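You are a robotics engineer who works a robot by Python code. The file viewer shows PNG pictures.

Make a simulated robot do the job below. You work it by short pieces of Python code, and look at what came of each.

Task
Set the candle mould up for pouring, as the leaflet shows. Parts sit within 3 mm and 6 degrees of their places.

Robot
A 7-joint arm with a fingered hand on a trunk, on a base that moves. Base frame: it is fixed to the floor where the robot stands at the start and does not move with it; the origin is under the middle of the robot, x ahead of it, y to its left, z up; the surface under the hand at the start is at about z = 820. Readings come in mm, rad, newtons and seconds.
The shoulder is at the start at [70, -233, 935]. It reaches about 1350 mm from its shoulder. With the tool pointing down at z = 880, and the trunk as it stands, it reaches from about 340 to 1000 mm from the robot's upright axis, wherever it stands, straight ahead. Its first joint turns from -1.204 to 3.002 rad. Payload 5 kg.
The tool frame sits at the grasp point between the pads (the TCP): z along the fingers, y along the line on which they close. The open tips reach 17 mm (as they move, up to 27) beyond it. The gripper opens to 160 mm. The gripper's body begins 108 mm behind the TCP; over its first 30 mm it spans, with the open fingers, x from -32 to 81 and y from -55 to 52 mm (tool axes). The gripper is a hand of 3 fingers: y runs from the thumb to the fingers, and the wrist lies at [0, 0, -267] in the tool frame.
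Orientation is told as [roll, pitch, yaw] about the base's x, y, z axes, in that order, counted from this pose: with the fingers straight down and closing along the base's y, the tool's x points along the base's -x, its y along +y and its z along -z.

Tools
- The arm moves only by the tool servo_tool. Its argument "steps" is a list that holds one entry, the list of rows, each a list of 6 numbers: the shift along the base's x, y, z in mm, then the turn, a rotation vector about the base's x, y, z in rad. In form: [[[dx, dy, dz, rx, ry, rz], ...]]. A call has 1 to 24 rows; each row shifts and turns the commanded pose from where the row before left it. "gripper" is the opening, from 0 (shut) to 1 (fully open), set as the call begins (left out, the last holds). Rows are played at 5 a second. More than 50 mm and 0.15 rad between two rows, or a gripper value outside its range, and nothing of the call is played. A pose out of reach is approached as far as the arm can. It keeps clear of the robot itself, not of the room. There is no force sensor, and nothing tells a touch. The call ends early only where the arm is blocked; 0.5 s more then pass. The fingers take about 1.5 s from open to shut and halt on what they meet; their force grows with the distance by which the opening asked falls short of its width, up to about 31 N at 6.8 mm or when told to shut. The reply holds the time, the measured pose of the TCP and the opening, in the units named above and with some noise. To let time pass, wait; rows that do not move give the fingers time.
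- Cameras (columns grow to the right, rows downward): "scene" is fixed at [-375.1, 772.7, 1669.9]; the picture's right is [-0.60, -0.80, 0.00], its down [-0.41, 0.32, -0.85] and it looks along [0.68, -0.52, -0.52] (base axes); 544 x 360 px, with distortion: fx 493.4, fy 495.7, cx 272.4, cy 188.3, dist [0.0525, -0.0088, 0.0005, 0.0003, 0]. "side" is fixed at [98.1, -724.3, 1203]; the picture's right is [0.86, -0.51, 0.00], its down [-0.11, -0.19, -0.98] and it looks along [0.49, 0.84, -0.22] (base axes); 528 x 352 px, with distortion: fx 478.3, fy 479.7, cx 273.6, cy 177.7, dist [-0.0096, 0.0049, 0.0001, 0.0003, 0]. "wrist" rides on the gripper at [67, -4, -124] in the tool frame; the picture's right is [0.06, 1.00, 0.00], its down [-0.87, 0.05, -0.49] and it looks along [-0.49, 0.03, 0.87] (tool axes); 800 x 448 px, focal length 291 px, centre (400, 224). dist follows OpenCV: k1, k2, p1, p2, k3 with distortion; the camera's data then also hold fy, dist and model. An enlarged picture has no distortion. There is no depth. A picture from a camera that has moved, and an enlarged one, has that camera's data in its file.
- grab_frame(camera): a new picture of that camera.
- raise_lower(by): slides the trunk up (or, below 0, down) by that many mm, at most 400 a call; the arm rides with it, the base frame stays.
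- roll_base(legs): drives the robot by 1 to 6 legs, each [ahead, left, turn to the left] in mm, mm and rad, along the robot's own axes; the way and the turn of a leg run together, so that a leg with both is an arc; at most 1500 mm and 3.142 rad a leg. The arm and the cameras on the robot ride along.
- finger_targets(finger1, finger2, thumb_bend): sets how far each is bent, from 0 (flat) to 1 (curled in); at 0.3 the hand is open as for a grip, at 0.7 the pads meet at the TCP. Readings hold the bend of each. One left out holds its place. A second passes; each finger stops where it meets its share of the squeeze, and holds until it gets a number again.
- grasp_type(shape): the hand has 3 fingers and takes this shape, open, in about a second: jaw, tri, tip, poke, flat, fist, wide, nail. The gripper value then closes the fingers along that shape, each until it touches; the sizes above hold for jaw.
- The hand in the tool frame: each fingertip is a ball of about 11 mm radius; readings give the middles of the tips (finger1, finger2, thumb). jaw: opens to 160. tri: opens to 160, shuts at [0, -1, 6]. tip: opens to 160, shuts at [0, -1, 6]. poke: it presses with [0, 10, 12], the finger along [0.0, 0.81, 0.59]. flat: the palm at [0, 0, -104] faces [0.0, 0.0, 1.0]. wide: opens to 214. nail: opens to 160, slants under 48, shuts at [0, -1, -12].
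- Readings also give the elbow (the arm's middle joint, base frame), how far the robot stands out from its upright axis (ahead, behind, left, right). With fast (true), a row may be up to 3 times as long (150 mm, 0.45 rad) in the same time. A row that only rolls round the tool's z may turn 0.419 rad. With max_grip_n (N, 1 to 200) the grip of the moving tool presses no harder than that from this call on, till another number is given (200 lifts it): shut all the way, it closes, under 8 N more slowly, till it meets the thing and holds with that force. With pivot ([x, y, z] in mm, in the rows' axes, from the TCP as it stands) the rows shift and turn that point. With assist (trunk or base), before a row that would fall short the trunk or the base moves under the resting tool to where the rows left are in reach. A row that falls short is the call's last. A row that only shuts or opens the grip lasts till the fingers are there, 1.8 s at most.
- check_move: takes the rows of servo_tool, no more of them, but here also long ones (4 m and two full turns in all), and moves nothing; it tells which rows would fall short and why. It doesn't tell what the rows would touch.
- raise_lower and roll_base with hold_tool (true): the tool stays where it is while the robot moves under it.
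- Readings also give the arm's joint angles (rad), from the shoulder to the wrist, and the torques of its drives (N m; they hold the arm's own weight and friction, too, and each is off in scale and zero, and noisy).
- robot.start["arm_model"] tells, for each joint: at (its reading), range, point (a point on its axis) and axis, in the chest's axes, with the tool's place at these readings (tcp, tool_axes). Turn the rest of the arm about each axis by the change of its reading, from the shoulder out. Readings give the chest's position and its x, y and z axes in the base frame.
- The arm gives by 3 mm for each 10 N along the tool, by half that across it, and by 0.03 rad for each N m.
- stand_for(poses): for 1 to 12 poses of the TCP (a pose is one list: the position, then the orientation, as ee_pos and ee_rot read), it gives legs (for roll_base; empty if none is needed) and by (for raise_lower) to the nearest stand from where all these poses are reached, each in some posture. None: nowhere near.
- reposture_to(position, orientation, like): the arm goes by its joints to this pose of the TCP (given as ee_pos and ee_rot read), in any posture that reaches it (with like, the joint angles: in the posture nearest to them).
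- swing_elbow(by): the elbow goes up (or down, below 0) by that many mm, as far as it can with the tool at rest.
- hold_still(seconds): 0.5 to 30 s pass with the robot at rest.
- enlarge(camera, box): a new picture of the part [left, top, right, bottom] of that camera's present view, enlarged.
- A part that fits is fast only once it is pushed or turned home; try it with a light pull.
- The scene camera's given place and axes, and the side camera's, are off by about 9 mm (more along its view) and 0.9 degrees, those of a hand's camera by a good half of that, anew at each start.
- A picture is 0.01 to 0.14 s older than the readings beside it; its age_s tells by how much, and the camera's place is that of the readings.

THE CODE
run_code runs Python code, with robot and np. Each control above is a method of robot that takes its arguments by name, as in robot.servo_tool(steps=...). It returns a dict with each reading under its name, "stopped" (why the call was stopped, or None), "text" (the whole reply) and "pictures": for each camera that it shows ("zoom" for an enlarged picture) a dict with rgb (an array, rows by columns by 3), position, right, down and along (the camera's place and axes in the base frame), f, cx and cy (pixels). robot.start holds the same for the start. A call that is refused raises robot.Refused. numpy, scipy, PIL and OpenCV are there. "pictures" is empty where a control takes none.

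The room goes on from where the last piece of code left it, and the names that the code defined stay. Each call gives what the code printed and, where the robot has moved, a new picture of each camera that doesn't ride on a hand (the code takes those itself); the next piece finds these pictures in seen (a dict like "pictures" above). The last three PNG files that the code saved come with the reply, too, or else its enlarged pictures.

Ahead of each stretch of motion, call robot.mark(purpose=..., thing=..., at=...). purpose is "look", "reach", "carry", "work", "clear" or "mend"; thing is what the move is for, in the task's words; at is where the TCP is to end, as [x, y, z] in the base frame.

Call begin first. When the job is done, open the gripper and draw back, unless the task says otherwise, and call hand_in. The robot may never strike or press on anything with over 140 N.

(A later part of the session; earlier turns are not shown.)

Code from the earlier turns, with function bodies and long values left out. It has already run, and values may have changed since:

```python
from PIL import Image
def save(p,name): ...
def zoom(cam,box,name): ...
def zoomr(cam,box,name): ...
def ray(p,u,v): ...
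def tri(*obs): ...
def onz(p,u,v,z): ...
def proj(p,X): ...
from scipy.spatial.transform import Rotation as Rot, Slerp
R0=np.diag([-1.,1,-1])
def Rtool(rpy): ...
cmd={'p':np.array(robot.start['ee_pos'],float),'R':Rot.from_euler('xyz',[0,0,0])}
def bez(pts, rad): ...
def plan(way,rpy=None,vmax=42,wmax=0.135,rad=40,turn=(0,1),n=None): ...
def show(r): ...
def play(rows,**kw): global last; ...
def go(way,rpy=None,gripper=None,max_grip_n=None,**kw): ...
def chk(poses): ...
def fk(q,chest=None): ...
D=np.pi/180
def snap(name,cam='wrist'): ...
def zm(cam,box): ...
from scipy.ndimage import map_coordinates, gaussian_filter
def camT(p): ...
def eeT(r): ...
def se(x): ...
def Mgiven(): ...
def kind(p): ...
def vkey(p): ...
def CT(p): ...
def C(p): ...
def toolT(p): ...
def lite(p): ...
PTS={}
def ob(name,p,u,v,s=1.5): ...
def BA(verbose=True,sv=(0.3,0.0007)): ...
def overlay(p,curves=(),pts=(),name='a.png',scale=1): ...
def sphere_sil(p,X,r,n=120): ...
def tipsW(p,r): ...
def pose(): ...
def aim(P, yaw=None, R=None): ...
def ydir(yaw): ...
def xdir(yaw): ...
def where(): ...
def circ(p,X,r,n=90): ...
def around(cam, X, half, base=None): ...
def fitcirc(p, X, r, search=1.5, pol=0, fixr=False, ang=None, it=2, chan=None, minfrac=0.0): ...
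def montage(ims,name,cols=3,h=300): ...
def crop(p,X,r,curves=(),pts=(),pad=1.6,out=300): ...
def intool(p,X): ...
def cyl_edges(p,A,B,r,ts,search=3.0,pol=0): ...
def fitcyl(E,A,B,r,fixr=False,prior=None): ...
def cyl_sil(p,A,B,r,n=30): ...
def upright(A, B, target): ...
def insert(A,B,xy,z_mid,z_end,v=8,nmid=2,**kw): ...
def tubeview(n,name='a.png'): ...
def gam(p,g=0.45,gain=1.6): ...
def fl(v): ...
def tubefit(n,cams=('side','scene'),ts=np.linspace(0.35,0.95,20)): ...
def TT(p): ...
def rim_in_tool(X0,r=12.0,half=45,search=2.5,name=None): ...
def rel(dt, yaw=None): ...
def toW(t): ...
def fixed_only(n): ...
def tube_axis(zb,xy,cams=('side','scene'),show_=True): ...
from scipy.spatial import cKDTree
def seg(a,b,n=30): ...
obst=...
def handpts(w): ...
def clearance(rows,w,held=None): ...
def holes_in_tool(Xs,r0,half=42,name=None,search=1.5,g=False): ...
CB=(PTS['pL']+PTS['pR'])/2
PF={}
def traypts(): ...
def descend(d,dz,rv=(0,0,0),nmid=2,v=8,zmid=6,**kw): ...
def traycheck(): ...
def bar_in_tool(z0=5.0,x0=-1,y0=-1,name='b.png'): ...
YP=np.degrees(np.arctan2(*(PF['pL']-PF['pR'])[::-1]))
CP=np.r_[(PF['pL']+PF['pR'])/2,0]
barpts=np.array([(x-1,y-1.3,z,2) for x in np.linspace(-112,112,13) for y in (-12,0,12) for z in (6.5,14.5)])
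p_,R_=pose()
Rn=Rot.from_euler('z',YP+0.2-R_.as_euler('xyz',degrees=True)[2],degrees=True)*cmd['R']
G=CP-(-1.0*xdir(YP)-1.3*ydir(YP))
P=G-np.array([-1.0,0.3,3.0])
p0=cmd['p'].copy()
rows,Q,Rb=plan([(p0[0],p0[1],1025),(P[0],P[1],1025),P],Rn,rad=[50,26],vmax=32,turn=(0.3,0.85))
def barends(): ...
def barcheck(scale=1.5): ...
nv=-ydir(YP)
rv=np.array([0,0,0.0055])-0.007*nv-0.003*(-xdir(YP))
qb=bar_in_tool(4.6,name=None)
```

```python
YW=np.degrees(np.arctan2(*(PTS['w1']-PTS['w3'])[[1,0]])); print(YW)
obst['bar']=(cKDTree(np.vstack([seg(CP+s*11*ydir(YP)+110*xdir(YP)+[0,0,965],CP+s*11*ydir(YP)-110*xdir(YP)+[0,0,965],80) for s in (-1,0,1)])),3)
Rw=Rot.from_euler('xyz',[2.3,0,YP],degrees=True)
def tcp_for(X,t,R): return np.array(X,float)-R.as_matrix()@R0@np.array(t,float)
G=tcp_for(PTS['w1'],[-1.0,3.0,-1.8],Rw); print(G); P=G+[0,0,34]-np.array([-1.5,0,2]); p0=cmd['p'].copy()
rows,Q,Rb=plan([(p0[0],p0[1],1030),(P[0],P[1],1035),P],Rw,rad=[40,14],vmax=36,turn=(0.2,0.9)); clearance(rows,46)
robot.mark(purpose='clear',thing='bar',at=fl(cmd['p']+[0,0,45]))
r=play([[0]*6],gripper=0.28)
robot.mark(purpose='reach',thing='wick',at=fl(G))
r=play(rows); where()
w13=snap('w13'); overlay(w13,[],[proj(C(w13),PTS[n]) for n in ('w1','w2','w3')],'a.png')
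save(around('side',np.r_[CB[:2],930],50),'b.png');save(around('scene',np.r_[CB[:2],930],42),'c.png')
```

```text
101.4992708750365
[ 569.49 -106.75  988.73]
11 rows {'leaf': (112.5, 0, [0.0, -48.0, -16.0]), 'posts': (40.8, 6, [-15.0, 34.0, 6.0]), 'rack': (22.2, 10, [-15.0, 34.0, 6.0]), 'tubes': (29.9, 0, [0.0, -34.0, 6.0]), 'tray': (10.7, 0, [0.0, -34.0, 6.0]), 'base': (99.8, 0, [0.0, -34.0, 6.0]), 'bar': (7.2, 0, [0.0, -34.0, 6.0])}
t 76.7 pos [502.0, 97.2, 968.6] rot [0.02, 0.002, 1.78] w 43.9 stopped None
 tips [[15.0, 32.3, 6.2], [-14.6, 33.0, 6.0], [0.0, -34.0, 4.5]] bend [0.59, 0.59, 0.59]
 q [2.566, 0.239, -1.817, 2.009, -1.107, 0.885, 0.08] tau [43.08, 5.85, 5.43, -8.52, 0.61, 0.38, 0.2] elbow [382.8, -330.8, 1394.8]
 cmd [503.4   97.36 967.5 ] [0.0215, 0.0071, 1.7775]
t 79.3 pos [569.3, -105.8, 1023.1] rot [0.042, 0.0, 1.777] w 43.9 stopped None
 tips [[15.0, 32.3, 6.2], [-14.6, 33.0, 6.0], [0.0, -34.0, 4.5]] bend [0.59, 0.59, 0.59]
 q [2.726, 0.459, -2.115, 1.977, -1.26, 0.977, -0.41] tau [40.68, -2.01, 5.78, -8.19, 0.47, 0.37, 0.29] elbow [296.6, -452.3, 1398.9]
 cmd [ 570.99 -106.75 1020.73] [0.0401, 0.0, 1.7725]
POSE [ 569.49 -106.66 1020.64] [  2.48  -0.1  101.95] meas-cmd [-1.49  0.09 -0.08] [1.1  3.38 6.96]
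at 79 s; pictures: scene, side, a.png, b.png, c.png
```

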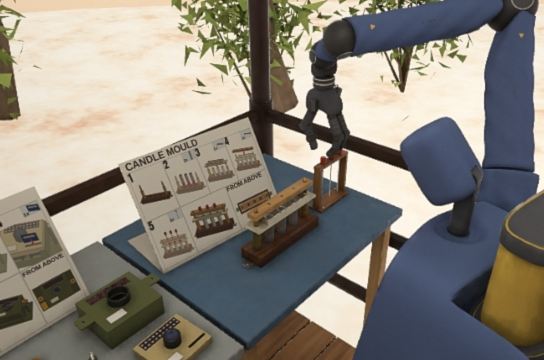

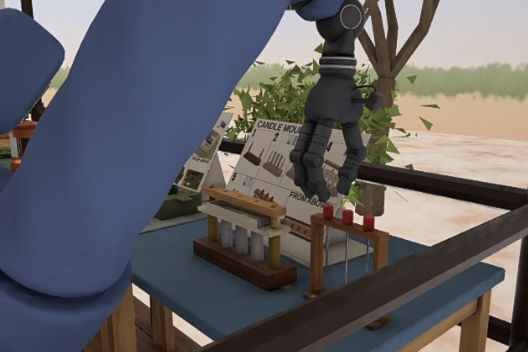

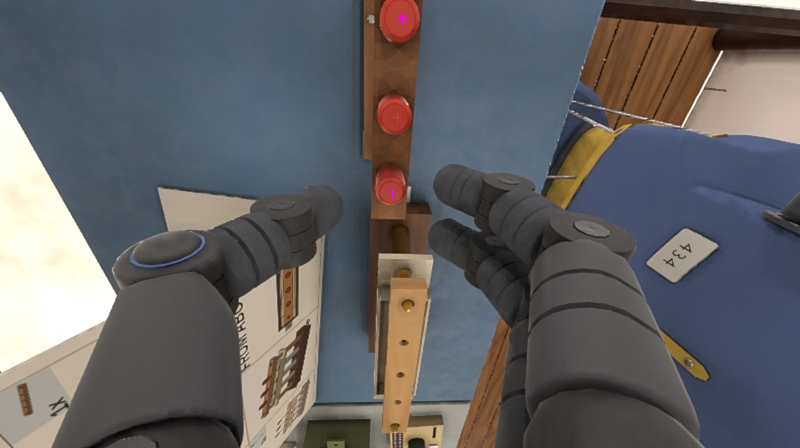

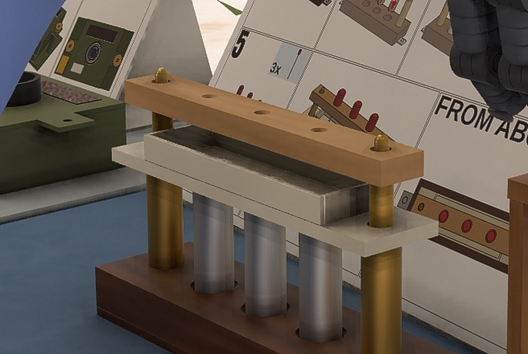

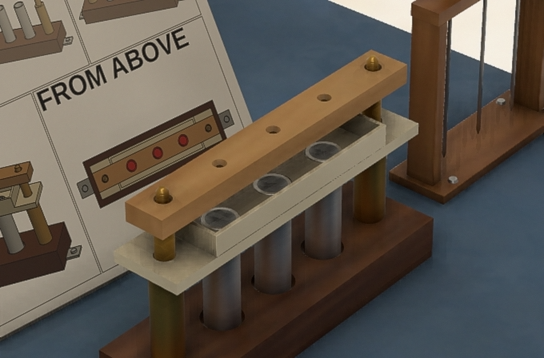

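```python
y1=around('wrist',PTS['w1'],38); y2=around('side',PTS['w1']-[0,0,25],29.4); y3=around('scene',PTS['w1']-[0,0,120],30); y4=around('side',PTS['w1']-[0,0,120],29.4)
save(y1,'a.png'); montage([y2['rgb'],y4['rgb']],'b.png',cols=2,h=531); overlay(y3,[],[],'c.png',1.5)
BW={}
for n in ('h1','h2','h3'):
    X0=np.r_[PTS[n][:2]+[-0.6,-0.1],968.3]; obs=[]
    for k in ('side','scene'):
        e=around(k,X0,30); X,r_,fr,uv=fitcirc(e,X0,4.68,search=1.3,fixr=True); obs.append((C(e),*uv)); print(n,k,X,round(fr,2))
    BW[n],er=tri(*obs); print('  ->',BW[n],er)
```

```text
h1 side [493.94 149.56 968.3 ] 0.53
h1 scene [492.96 148.27 968.3 ] 0.66
  -> [493.17 148.22 968.46] [0.26 0.26]
h2 side [503.93 100.1  968.3 ] 0.54
h2 scene [503.05  99.12 968.3 ] 0.63
  -> [503.27  99.05 968.42] [0.23 0.23]
h3 side [513.89  50.76 968.3 ] 0.65
h3 scene [513.1   50.01 968.3 ] 0.69
  -> [513.31  49.92 968.39] [0.21 0.21]
at 79 s; pictures: a.png, b.png, c.png
```

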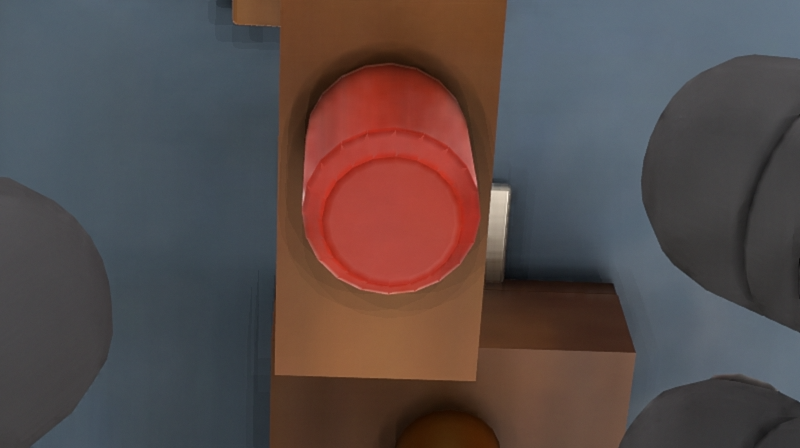

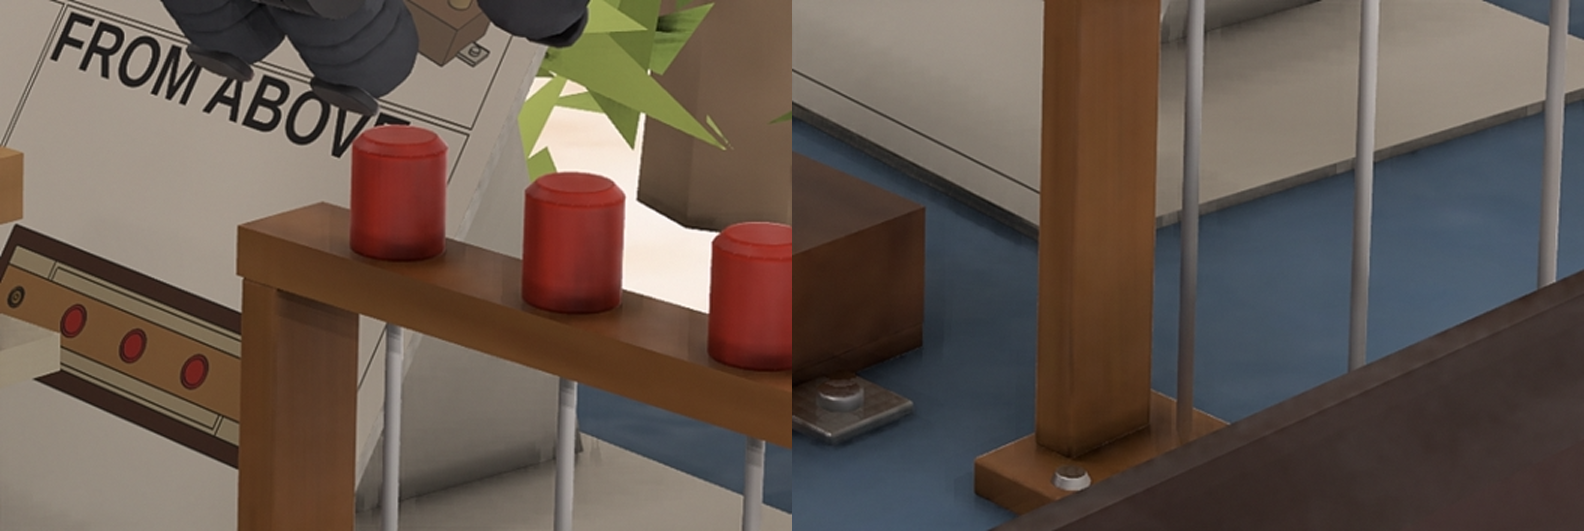

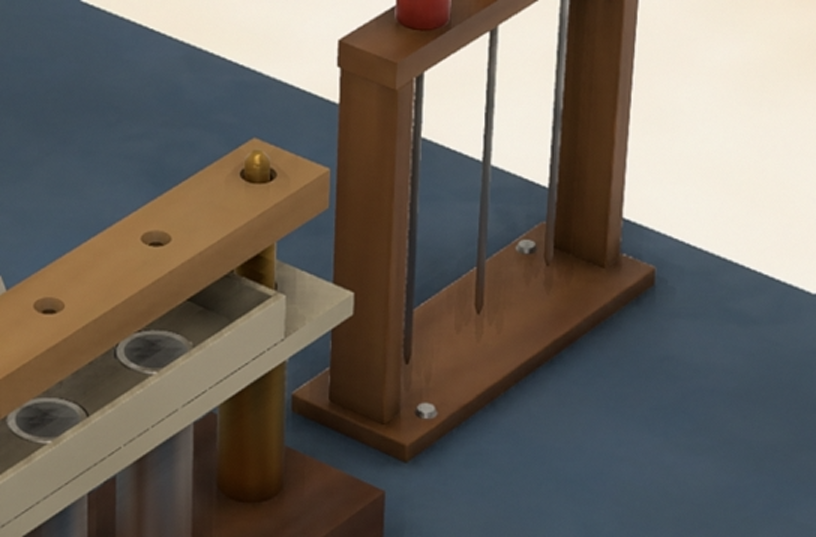

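```python
def on_axis(p,u,v,A,B):
    o,d=ray(C(p),u,v); A=np.array(A,float); ax=np.array(B,float)-A; ax/=np.linalg.norm(ax); t=np.linalg.lstsq(np.c_[ax,-d],o-A,rcond=None)[0]; return A+t[0]*ax,np.linalg.norm(A+t[0]*ax-o-t[1]*d)
print(on_axis(y3,407/1.5,365/1.5,PTS['w1'],PTS['w1']-[0,0,1]),on_axis(y3,479/1.5,317/1.5,PTS['w2'],PTS['w2']-[0,0,1]))
def head_in_tool(X0,name='a.png',search=2.2):
    e=around('wrist',X0,38); a0=YP
    X,r_,fr,uv=fitcirc(e,np.array(X0)-[0,0,2],9,search=search,ang=(a0-80,a0+80),chan=[1,-1,0],pol=-1,fixr=True)
    X,r_,fr,uv=fitcirc(e,X,9,search=0.5,ang=(a0-85,a0+85),chan=[1,-1,0],pol=-1,fixr=True)
    t=intool(e,X+[0,0,2]); print('head top',X+[0,0,2],'frac',round(fr,2),'tool',t)
    if name: Image.fromarray(crop(e,X,10,[circ(C(e),X,9,50),circ(C(e),X+[0,0,2],7,40)],out=400)).save(name)
    return t
t=head_in_tool(PTS['w1'])
```

```text
(array([ 566.42, -106.36,  831.61]), np.float64(1.087532730287374)) (array([ 574.66, -147.62,  830.99]), np.float64(1.199568485630569))
head top [ 567.33 -106.56  990.64] frac 1.0 tool [-0.49  0.79 30.06]
at 79 s; pictures: a.png
```

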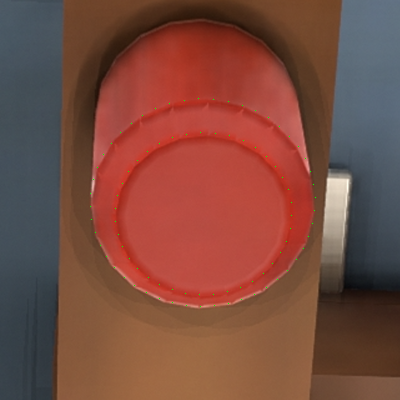

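```python
d=rel([0.2,0.8-3.0,32.8]); print(d)
r=go([cmd['p']+d],gripper=0.2,vmax=13); where()
t=head_in_tool(PTS['w1'])
y2=around('side',PTS['w1']-[0,0,10],29.4); y3=around('scene',PTS['w1']-[0,0,10],30); montage([y2['rgb'],y3['rgb']],'b.png',cols=2,h=500)
save(around('wrist',PTS['w1'],60),'c.png')
```

```text
[  0.79   0.02 -32.86]
rows 4
t 80.6 pos [570.7, -106.5, 990.4] rot [0.043, -0.001, 1.78] w 32.3 stopped None
 tips [[14.8, 25.5, 6.8], [-14.9, 26.6, 5.8], [0.0, -27.8, 5.1]] bend [0.62, 0.62, 0.62]
 q [2.681, 0.48, -2.1, 2.023, -1.23, 0.92, -0.356] tau [39.77, -1.94, 5.93, -8.17, 0.61, 0.41, 0.3] elbow [316.4, -464.9, 1387.7]
 cmd [ 571.78 -106.73  987.86] [0.0401, 0.0, 1.7725]
POSE [ 570.14 -107.96  990.47] [  2.56  -0.03 101.96] meas-cmd [-1.64 -1.23  2.61] [-0.47  4.54  7.08]
head top [ 566.52 -105.74  990.64] frac 1.0 tool [-2.92  3.08 -0.04]
at 81 s; pictures: scene, side, a.png, b.png, c.png
```

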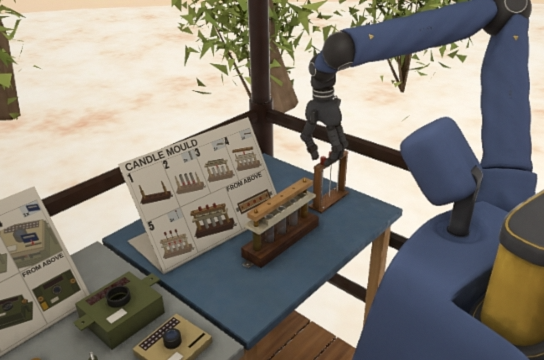

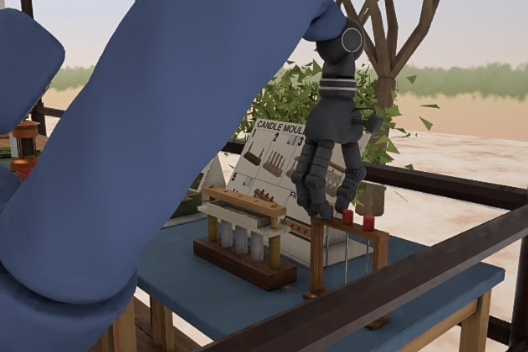

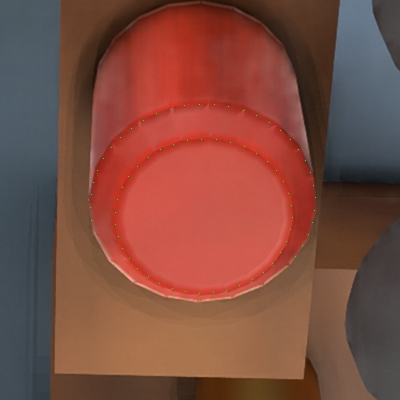

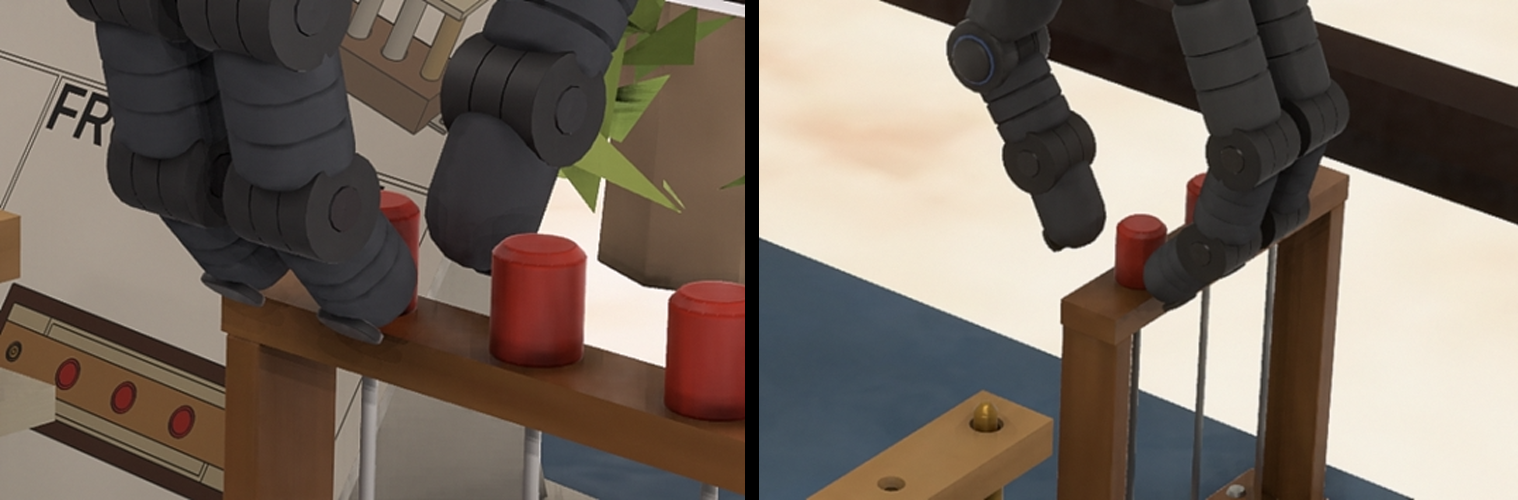

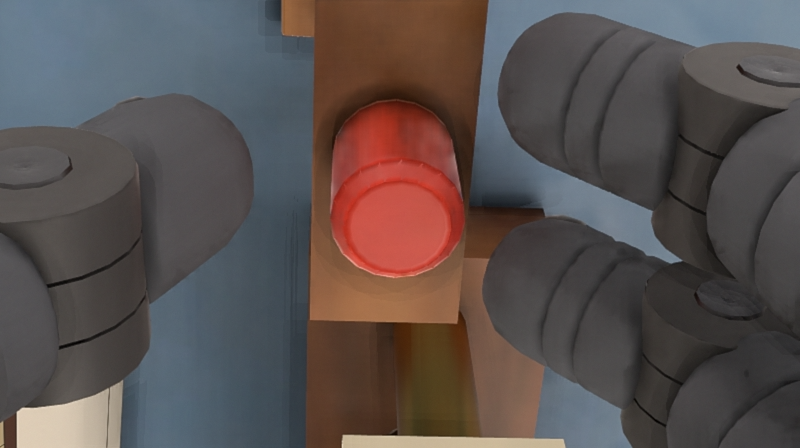

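```python
def headfit(X0,search=2.4):
    e=around('wrist',X0,38); a0=YP
    X,r_,fr,uv=fitcirc(e,np.array(X0)-[0,0,2],9,search=search,ang=(a0-80,a0+80),chan=[1,-1,0],pol=-1,fixr=True)
    X,r_,fr,uv=fitcirc(e,X,9,search=0.6,ang=(a0-100,a0+100),chan=[1,-1,0],pol=-1)
    return e,X,r_,fr
e,X1,r1,fr=headfit(PTS['w1']); print(X1,r1,fr); e_,X2,r2,fr=headfit(PTS['w2']); print(X2,r2,fr)
s=42.0/np.linalg.norm(X1-X2); o=C(e)['position']; print('scale',s,'r true',r1*s,r2*s,'tool',intool(e,o+(X1-o)*s+[0,0,2]))
```

```text
[ 566.54 -105.78  988.64] 9.040804255154086 1.0
[ 575.16 -147.55  988.68] 9.074471069781001 1.0
scale 0.984750410362824 r true 8.902935700272952 8.936089109792416 tool [-1.79  3.04 -1.99]
at 81 s; pictures: 548_zoom.png, 550_zoom.png
```

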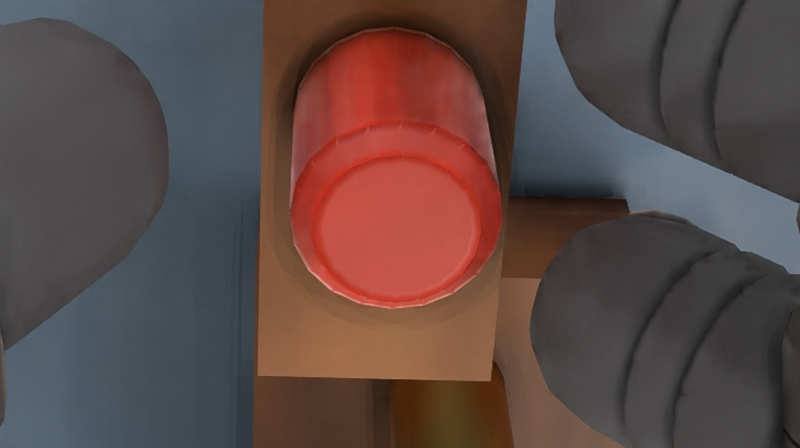

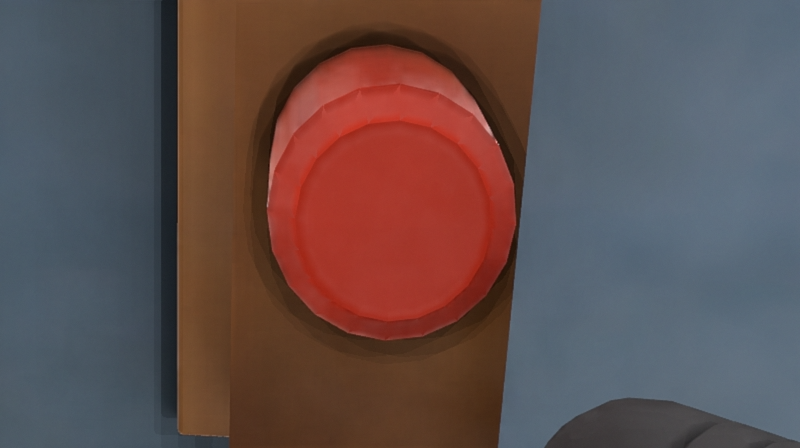

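```python
d=rel([-0.7,0,0])
r=play([np.r_[d,0,0,0],[0]*6],gripper=0.0,max_grip_n=9); where()
def pin_axis(top,tip,ts,cams=('side','scene'),searches=(3.5,1.0,0.6),name=None,half=36,centre=None):
    a=np.array(tip,float);b=np.array(top,float); c=(a+b)/2 if centre is None else centre
    es=[around(k,c,half if k=='scene' else half*1.3) for k in cams]
    for s in searches:
        E=sum([pin_edges(e,a,b,ts,s) for e in es],[]); a,b,rr,fr=fitcyl(E,a,b,1.6,fixr=True)
    print('pin tip',a,'top',b,'frac',round(fr,2),'n',len(E),'tilt deg',(a-b)[:2]/np.linalg.norm(a-b)/D)
    if name: montage([overlay(e,[cyl_sil(e,a,b,1.6,25)],[],None,1.5) for e in es],name,cols=2,h=531)
    return a,b,es
def pin_edges(p,A,B,ts,search,r=1.6):
    # find the pair of edges 2r apart with the strongest joint contrast
    q=C(p); im=gaussian_filter(p['rgb'].astype(float),(0.6,0.6,0)); out=[]; ax=(B-A)/np.linalg.norm(B-A); st=0.05; k=int(round(r/st)); G=[];UV=[]
    ss=np.arange(-search-r,search+r+st/2,st)
    for t in ts:
        X=A+(B-A)*t; n=np.cross(ax,X-q['position']); n/=np.linalg.norm(n)
        W=X+ss[:,None]*n; d=W-q['position']; z=d@q['along']; U=q['cx']+q['f']*(d@q['right'])/z; V=q['cy']+q['f']*(d@q['down'])/z
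        if U.min()<1 or V.min()<1 or U.max()>im.shape[1]-2 or V.max()>im.shape[0]-2: continue
        I=np.stack([map_coordinates(im[...,c],[V,U],order=3,prefilter=False) for c in range(3)],-1); g=np.linalg.norm(np.gradient(I,axis=0),axis=1)
        sc=np.sqrt(g[:-2*k]*g[2*k:]); j=sc.argmax()
        if 0<j<len(sc)-1: out+=[(p,U[j],V[j],-1),(p,U[j+2*k],V[j+2*k],1)]
    return out
save(around('wrist',PTS['w1'],60),'c.png')
a,b,es=pin_axis(PTS['w1']-[0,0,22],PTS['w1']-[0,0,159.3],np.linspace(0.08,0.85,40),name='b.png')
```

```text
t 82.3 pos [571.2, -106.2, 990.5] rot [0.043, -0.001, 1.78] w 7.6 stopped None
 tips [[14.4, 12.1, 5.8], [-14.8, 17.1, 6.3], [0.1, -13.1, 3.9]] bend [0.69, 0.67, 0.69]
 q [2.681, 0.48, -2.098, 2.023, -1.23, 0.92, -0.356] tau [40.88, -2.16, 6.46, -7.96, 0.52, 0.33, 0.3] elbow [316.5, -463.6, 1390.5]
 cmd [ 571.63 -106.04  987.86] [0.0401, 0.0, 1.7725]
POSE [ 570.56 -107.61  990.69] [  2.54  -0.05 101.97] meas-cmd [-1.08 -1.56  2.83] [-0.03  4.35  7.18]
pin tip [ 570.53 -104.63  831.34] top [ 564.49 -107.27  968.64] frac 0.83 n 144 tilt deg [2.52 1.1 ]
at 82 s; pictures: scene, side, c.png, b.png
```

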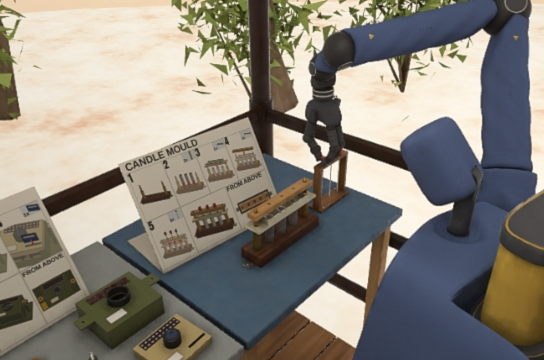

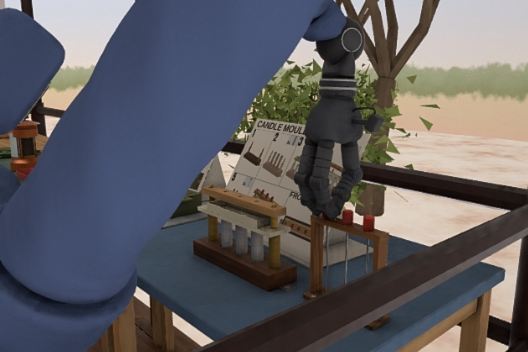

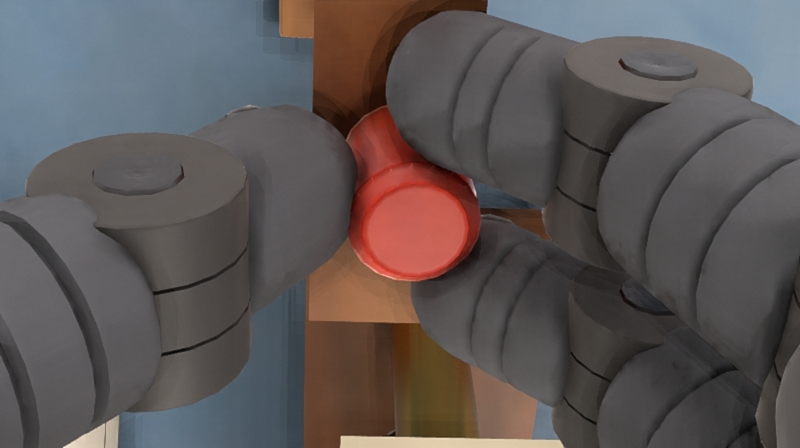

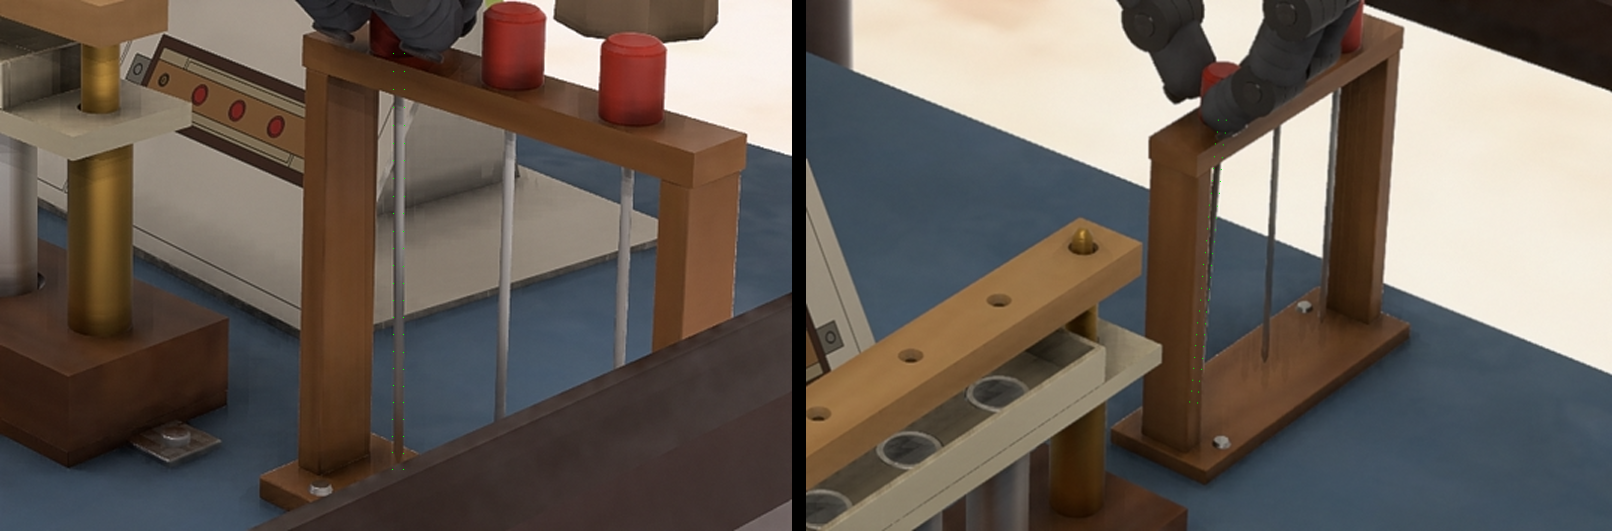

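```python
av=-xdir(YP); nv=-ydir(YP)
def about(piv,rv):
    p,R=pose(); Rr=Rot.from_rotvec(rv); return np.array(piv)+Rr.apply(p-piv)-p
rv=av*2.3*D; d=about(np.array([565.3,-107,963.5]),rv); print(d)
pre=[np.r_[d/2+[0,0,2],rv/2],np.r_[d/2+[0,0,6],rv/2]]
robot.mark(purpose='carry',thing='wick',at=fl([BW['h1'][0]+4,BW['h1'][1],989]))
lift=[[0,0,z,0,0,0] for z in (12,18,22,24,24,22,14,6)]
r=play(pre+lift); p_,R_=where()
top=toW([-2.3,3.5,20]); print(top)
a,b,es=pin_axis(top,top-[0,0,137.3],np.linspace(0.03,0.9,40),name='b.png',searches=(6,1.5,0.6))
save(zm('wrist',[290,90,500,270]),'c.png')
```

```text
[ 1.07  0.22 -0.22]
t 84.8 pos [571.2, -105.8, 1139.2] rot [0.081, -0.007, 1.778] w 5.6 stopped None
 tips [[15.5, 10.3, 6.0], [-15.3, 16.2, 6.0], [0.1, -11.8, 3.8]] bend [0.7, 0.67, 0.69]
 q [2.906, 0.283, -2.316, 1.749, -1.365, 1.246, -0.74] tau [36.42, 0.92, 2.91, -9.57, 0.48, 0.53, 0.25] elbow [223.2, -365.8, 1462.5]
 cmd [ 572.7  -105.82 1137.64] [0.0803, 0.0, 1.7725]
POSE [ 571.35 -105.48 1138.37] [  4.58  -0.36 102.  ] meas-cmd [-1.35  0.34  0.73] [6.2  0.9  7.68]
[ 565.87 -104.17 1118.73]
pin tip [ 564.06 -106.42  981.43] top [ 565.12 -105.88 1118.73] frac 0.94 n 154 tilt deg [-0.44 -0.23]
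at 85 s; pictures: scene, side, b.png, c.png
```

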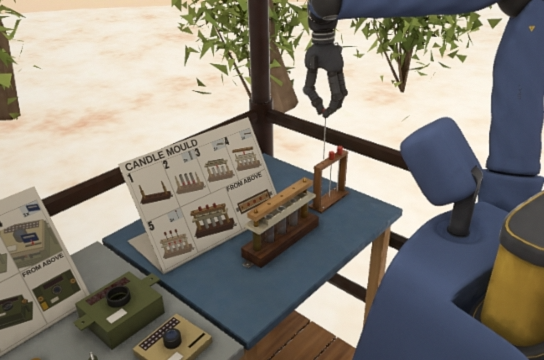

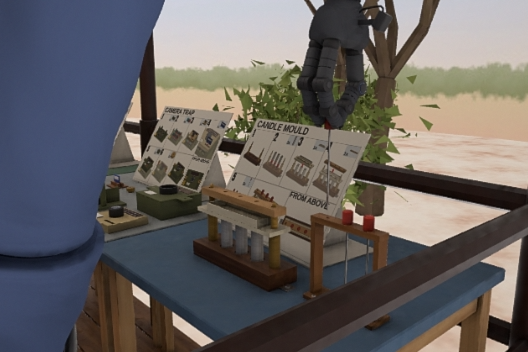

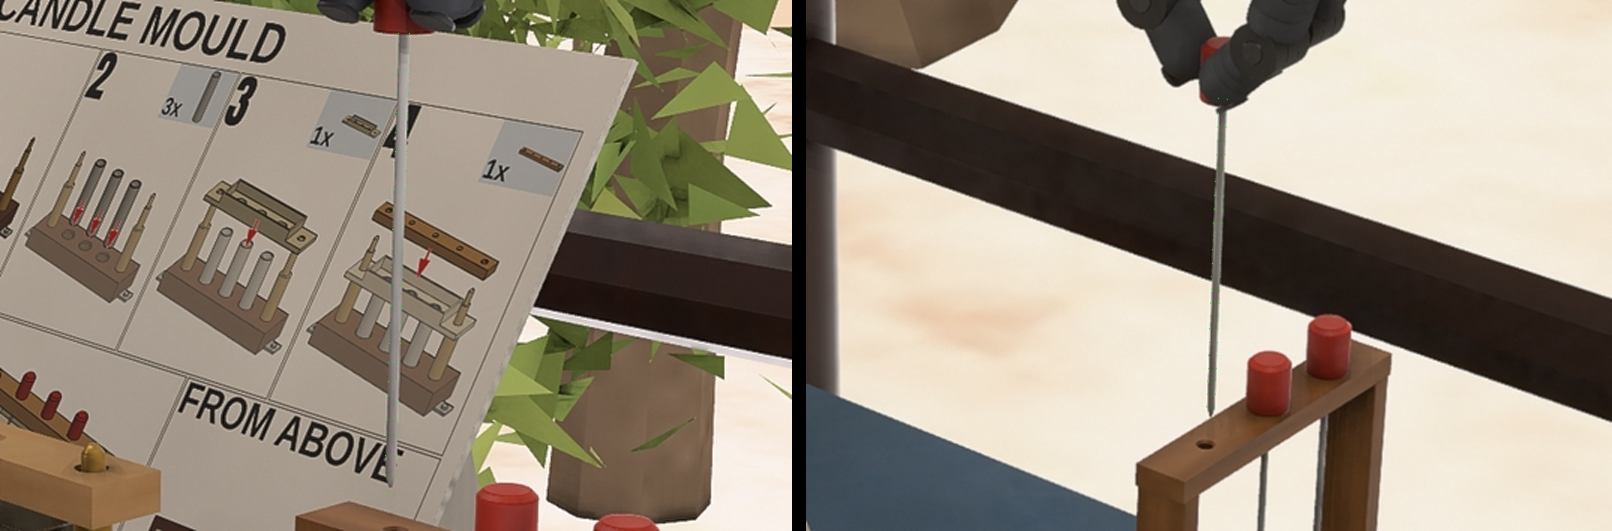

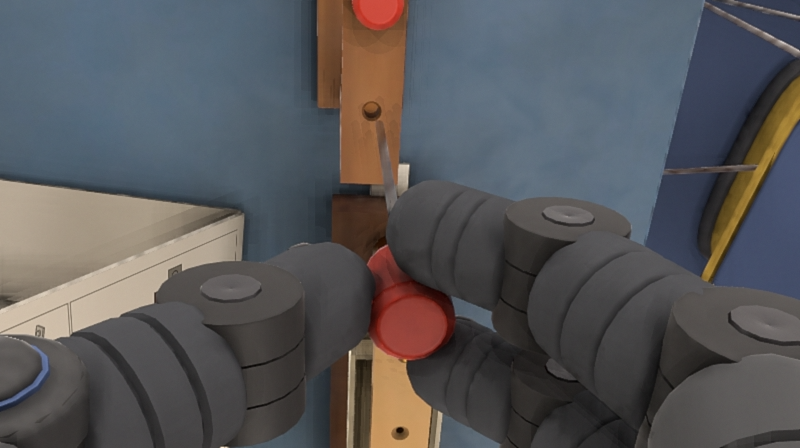

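```python
def wick_to(n,a,b,ztip=976,arc=14,dofs=(0.3,0.3,0)):
    Pd,Rd=upright(a,b,np.r_[BW[n][:2],ztip]); P,R=aim(Pd,R=Rd); P=P-np.array(dofs); p0=cmd['p'].copy(); zt=max(p0[2],P[2])+arc
    rows,Q,Rb=plan([(p0[0],p0[1],zt),(P[0],P[1],zt),P],R,rad=[arc,arc+4],vmax=36,turn=(0.1,0.9)); return rows
rows=wick_to('h1',a,b); print(len(rows)); ck=robot.check_move(steps=[rows.tolist()])['text']; print(ck)
def wick_look(guess_tip,guess_top,n):
    a,b,es=pin_axis(guess_top,guess_tip,np.linspace(0.03,0.9,40),searches=(5,1.5,0.6))
    ims=[]
    for k in ('side','scene'):
        e=around(k,BW[n]+[0,0,6],30); ims.append(crop(e,BW[n]+[0,0,6],12,[cyl_sil(e,a,b,1.6,60),circ(C(e),BW[n],4.68,24)],[proj(C(e),a)],out=400))
    e=around('wrist',BW[n],38); X,r_,fr,uv=fitcirc(e,BW[n],4.68,search=2.2,fixr=True)
    ims.append(crop(e,BW[n]+[0,0,3],9,[circ(C(e),X,4.68,24)],[proj(C(e),np.r_[X[:2],a[2]])],out=400))
    montage(ims,'a.png',h=400); print('hole',BW[n],'tip off',(a-BW[n])); return a,b
if 'every row' in ck:
    p1,_=pose(); r=play(rows); p2,_=where()
    g=np.r_[BW['h1'][:2],a[2]+p2[2]-p1[2]]
    a,b=wick_look(g,g+[0,0,137.3],'h1'); save(zm('wrist',[290,90,500,270]),'c.png')
```

```text
11
every row is in reach
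fingertips at the last pose, as now bent (base frame): [[492.0, 131.0, 1130.0], [481.0, 159.0, 1130.0], [511.0, 150.0, 1130.0]]
t 87.3 pos [500.4, 149.0, 1134.5] rot [0.071, -0.005, 1.779] w 5.6 stopped None
 tips [[15.5, 10.3, 6.0], [-15.3, 16.2, 6.0], [0.1, -11.8, 3.8]] bend [0.7, 0.67, 0.69]
 q [2.784, 0.075, -1.922, 1.651, -1.267, 1.253, -0.251] tau [34.84, 11.21, 3.46, -9.85, 0.64, 0.43, 0.33] elbow [280.7, -240.7, 1455.9]
 cmd [ 500.3   147.9  1132.27] [0.0719, -0.0023, 1.7725]
POSE [ 500.78  148.09 1136.11] [  4.15  -0.22 101.85] meas-cmd [0.48 0.19 3.84] [1.44 0.74 5.22]
pin tip [494.04 148.35 979.17] top [ 494.01  149.11 1116.47] frac 0.92 n 160 tilt deg [ 0.01 -0.32]
hole [493.17 148.22 968.46] tip off [ 0.86  0.13 10.7 ]
at 87 s; pictures: scene, side, a.png, c.png
```

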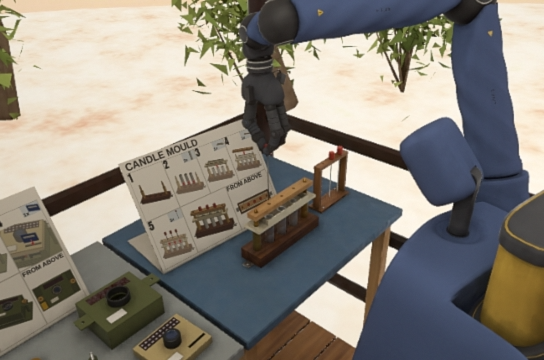

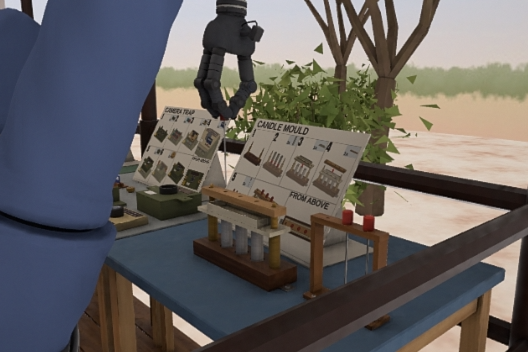

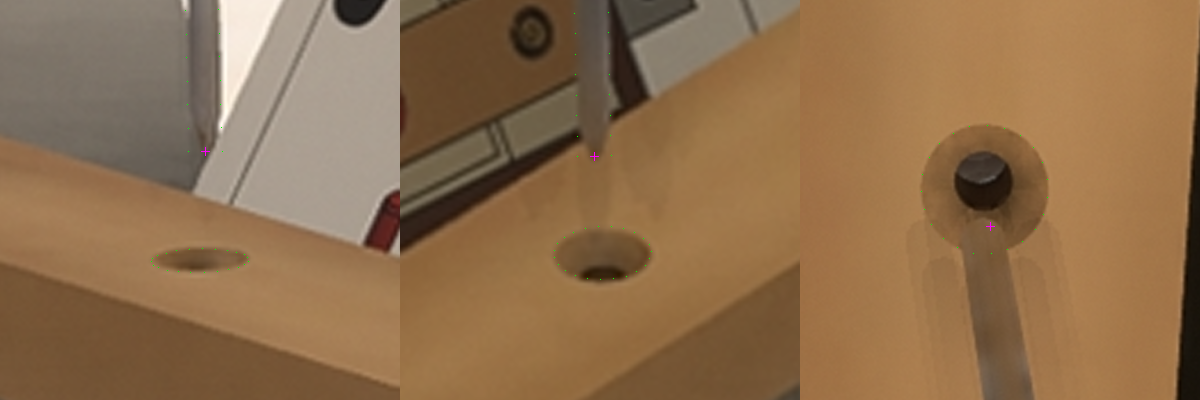

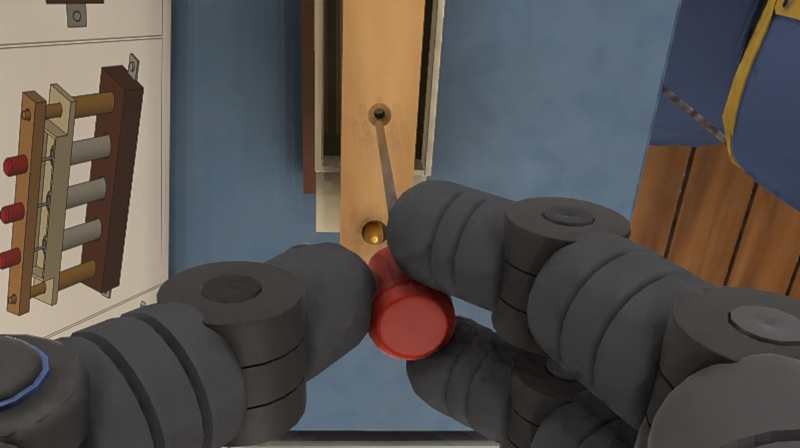

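```python
def thread(a,b,n,total=112,bias=(0.5,0.5)):
    Pd,Rd=upright(a,b,np.r_[BW[n][:2],a[2]]); P,R=aim(Pd,R=Rd); d=P-cmd['p']; d[:2]+=bias; rv=(R*cmd['R'].inv()).as_rotvec()
    zs=np.array([2.5,4,5,6,9,14,18,18,16,12,7.5]); zs[4:]*=(total-zs[:4].sum())/zs[4:].sum()
    rows=[np.r_[0,0,-z,0,0,0] for z in zs]
    for i in (0,1): rows[i]+=np.r_[d[0]/2,d[1]/2,0,rv/2]
    return play(rows)
r=thread(a,b,'h1'); p_,R_=where()
def wick_mid(n,zb):
    c=np.r_[BW[n][:2],zb]; es=[around(k,c-[0,0,12],30) for k in ('side','scene')]
    a=np.r_[BW[n][:2],970];b=c.copy()
    for s in (2.5,0.8):
        E=sum([pin_edges(e,a,b,np.linspace(0.05,0.75,25),s) for e in es],[]); a,b,rr,fr=fitcyl(E,a,b,1.6,fixr=True)
    print('pin at bar',a-BW[n],'at head',b-BW[n],round(fr,2))
    montage([overlay(e,[cyl_sil(e,a,b,1.6,12)],[proj(C(e),c)],None,1.5) for e in es],'a.png',cols=2,h=531); return a,b
a2_,b2_=wick_mid('h1',b[2]-112)
```

```text
t 89.9 pos [498.9, 146.6, 1022.8] rot [0.072, -0.015, 1.778] w 5.9 stopped None
 tips [[15.5, 10.3, 6.0], [-15.3, 16.2, 6.0], [0.1, -11.8, 3.8]] bend [0.7, 0.67, 0.69]
 q [2.592, 0.155, -1.792, 1.852, -1.161, 1.018, 0.016] tau [42.09, 8.56, 5.96, -8.72, 0.73, 0.53, 0.35] elbow [366.5, -281.3, 1405.7]
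 cmd [ 499.97  147.39 1020.27] [0.071, -0.0078, 1.7725]
POSE [ 498.96  147.74 1023.47] [  4.08  -0.89 101.82] meas-cmd [-1.01  0.35  3.21] [7.45 1.81 4.65]
pin at bar [-0.64  0.14  1.54] at head [-1.29 -1.15 36.  ] 0.79
at 90 s; pictures: scene, side, a.png
```

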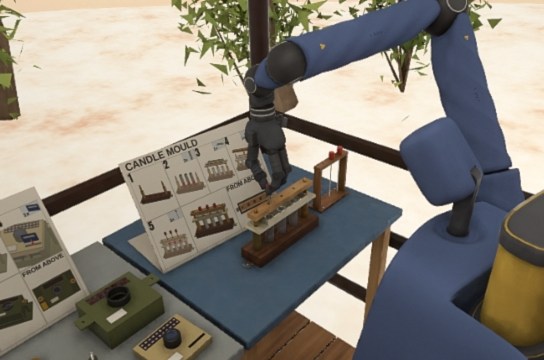

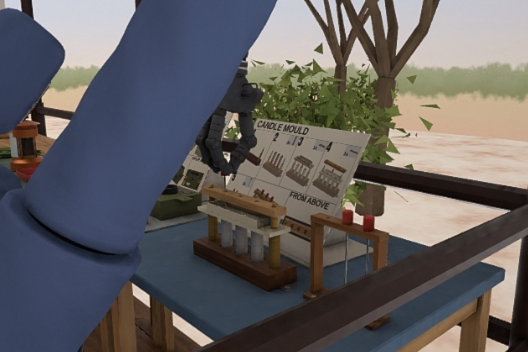

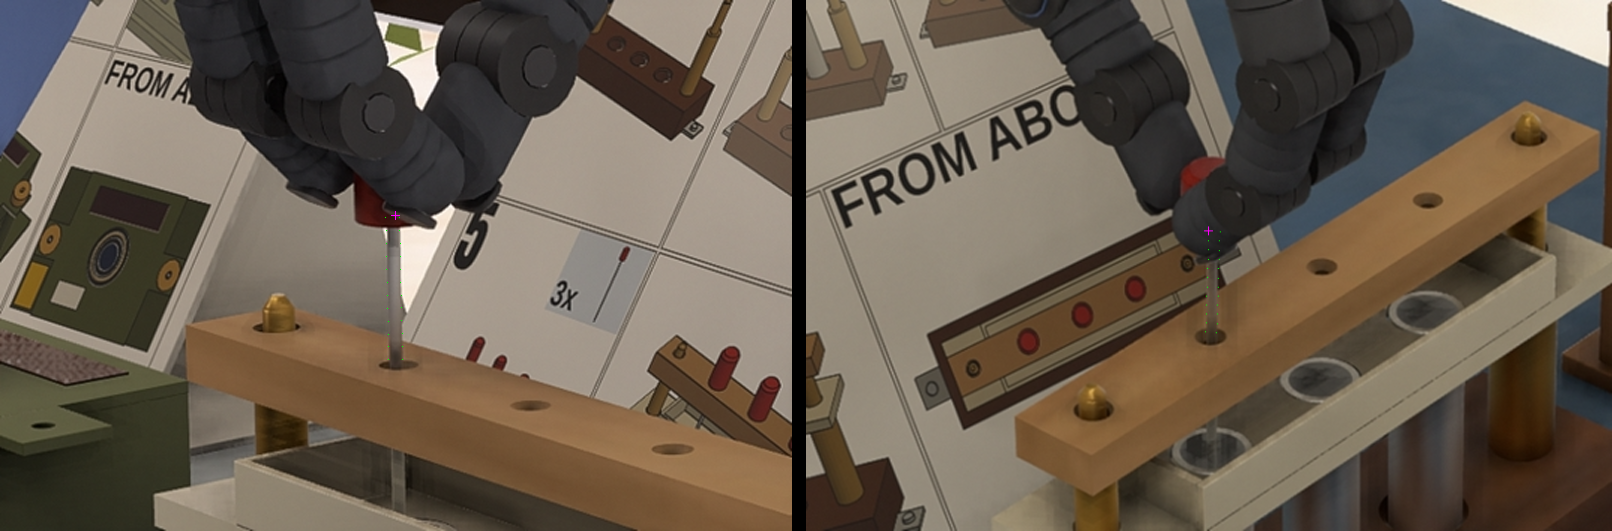

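```python
r=descend([1.2,0.8],35.8,zmid=12,nmid=2,v=8); where()
def headview(n,name='a.png'):
    c=BW[n]+[0,0,8]; es=[around(k,c,30) for k in ('side','scene')]
    montage([overlay(e,[circ(C(e),BW[n]+[0,0,z],9,30) for z in (0,20)],[],None,1.5) for e in es],name,cols=2,h=531)
headview('h1')
```

```text
t 91.4 pos [501.0, 147.2, 988.3] rot [0.071, -0.015, 1.775] w 6.3 stopped None
 tips [[15.0, 9.9, 5.8], [-15.3, 16.2, 6.0], [0.1, -11.8, 3.8]] bend [0.7, 0.68, 0.69]
 q [2.538, 0.159, -1.78, 1.894, -1.138, 0.953, 0.065] tau [42.38, 6.8, 5.18, -7.25, 0.67, 0.86, 0.22] elbow [393.2, -287.7, 1389.6]
 cmd [501.17 148.19 984.47] [0.071, -0.0078, 1.7725]
POSE [501.19 147.78 987.57] [  4.24  -0.94 101.84] meas-cmd [ 0.03 -0.42  3.1 ] [7.78 4.6  4.92]
at 91 s; pictures: scene, side, a.png
```

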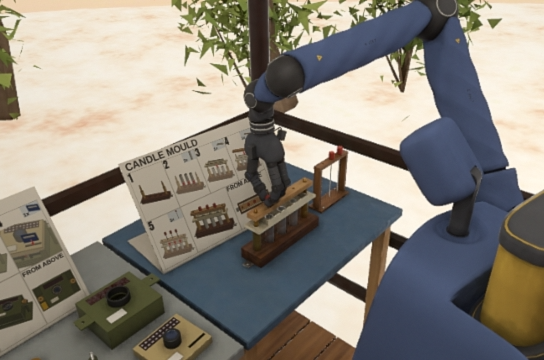

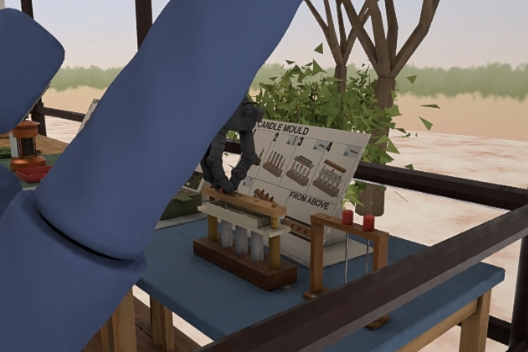

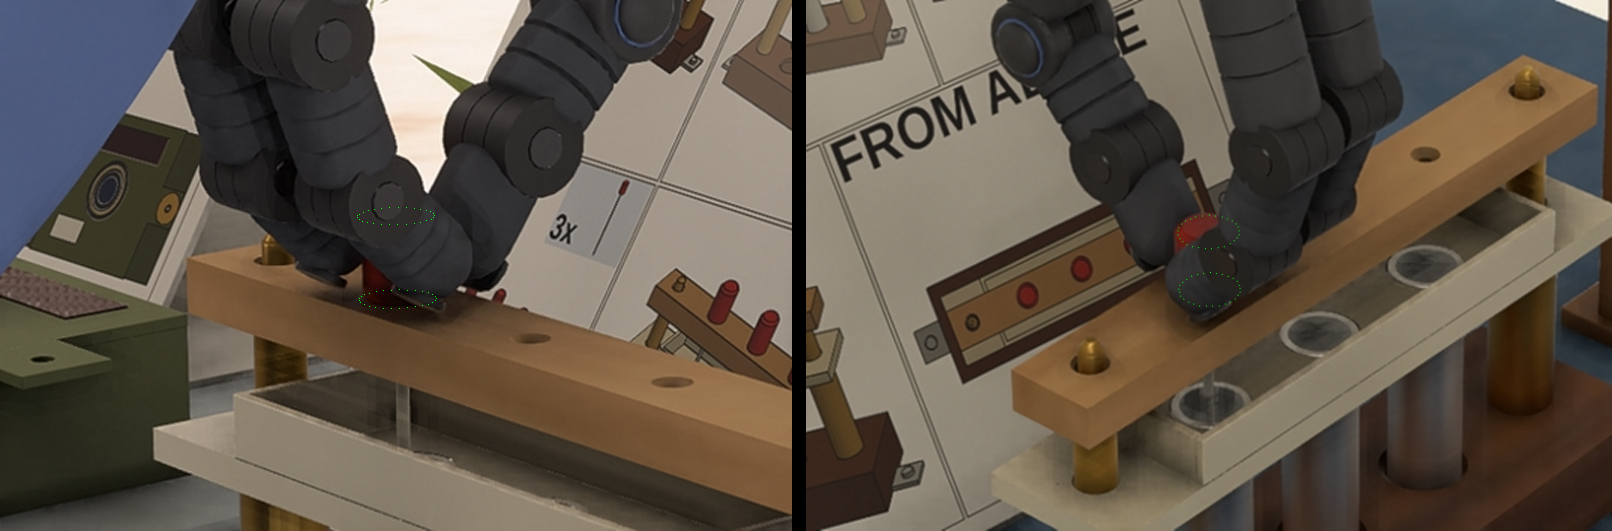

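```python
Rw=Rot.from_euler('xyz',[4.2,0,YP],degrees=True)
def to_wick(n):
    G=tcp_for(PTS[n],[-0.3,3.3,-2.0],Rw); P=G+[0,0,30]-np.array([-1.5,-0.3,1.5]); p0=cmd['p'].copy()
    rows,Q,Rb=plan([(p0[0],p0[1],1032),(P[0],P[1],1034),P],Rw,rad=[22,16],vmax=38,turn=(0.2,0.9)); clearance(rows,32)
    robot.mark(purpose='clear',thing='wick',at=fl(cmd['p']+[0,0,40]))
    r=play([[0]*6],gripper=0.2)
    robot.mark(purpose='reach',thing='wick',at=fl(G))
    r=play(rows); where()
def head_scaled(X0,name='b.png'):
    e,X,r1,fr=headfit(X0); o=C(e)['position']; s=8.915/r1; t=intool(e,o+(X-o)*s+[0,0,2]); print('head r',round(r1,3),round(fr,2),'raw',intool(e,X+[0,0,2]),'scaled',t)
    Image.fromarray(crop(e,X,10,[circ(C(e),X,r1,50)],out=300)).save(name); return t
to_wick('w2'); t=head_scaled(PTS['w2']); headview('h1')
```

```text
13 rows {'leaf': (121.8, 7, [0.0, -41.0, -16.0]), 'posts': (24.0, 0, [-15.0, 27.0, 6.0]), 'rack': (15.8, 12, [-15.0, 27.0, 6.0]), 'tubes': (43.0, 0, [-15.0, 27.0, 6.0]), 'tray': (25.8, 0, [0.0, -27.0, 6.0]), 'base': (115.4, 0, [0.0, -27.0, 6.0]), 'bar': (4.4, 0, [15.0, 27.0, 6.0])}
t 92.7 pos [501.8, 148.1, 987.6] rot [0.069, -0.01, 1.778] w 32.7 stopped None
 tips [[15.2, 26.8, 5.7], [-14.7, 27.8, 6.4], [-0.2, -27.0, 3.9]] bend [0.62, 0.61, 0.62]
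 q [2.541, 0.157, -1.782, 1.897, -1.14, 0.949, 0.065] tau [44.59, 8.22, 5.7, -8.14, 0.59, 0.45, 0.27] elbow [392.8, -286.0, 1395.0]
 cmd [501.17 148.19 984.47] [0.071, -0.0078, 1.7725]
t 95.8 pos [577.6, -147.0, 1018.9] rot [0.072, -0.005, 1.78] w 32.3 stopped None
 tips [[15.2, 26.8, 5.7], [-14.9, 26.8, 7.2], [-0.2, -27.0, 3.9]] bend [0.62, 0.62, 0.62]
 q [2.733, 0.49, -2.175, 1.962, -1.309, 0.986, -0.52] tau [41.16, -3.42, 6.45, -8.19, 0.52, 0.33, 0.28] elbow [297.5, -474.0, 1394.9]
 cmd [ 579.3  -146.98 1016.95] [0.0733, -0.0, 1.7725]
POSE [ 577.06 -148.37 1019.37] [  4.09  -0.37 101.84] meas-cmd [-2.24 -1.39  2.42] [ 6.68 -0.6   4.95]
head r 9.015 1.0 raw [-1.64  0.41 28.79] scaled [-0.87  0.42 27.06]
at 96 s; pictures: scene, side, b.png, a.png
```

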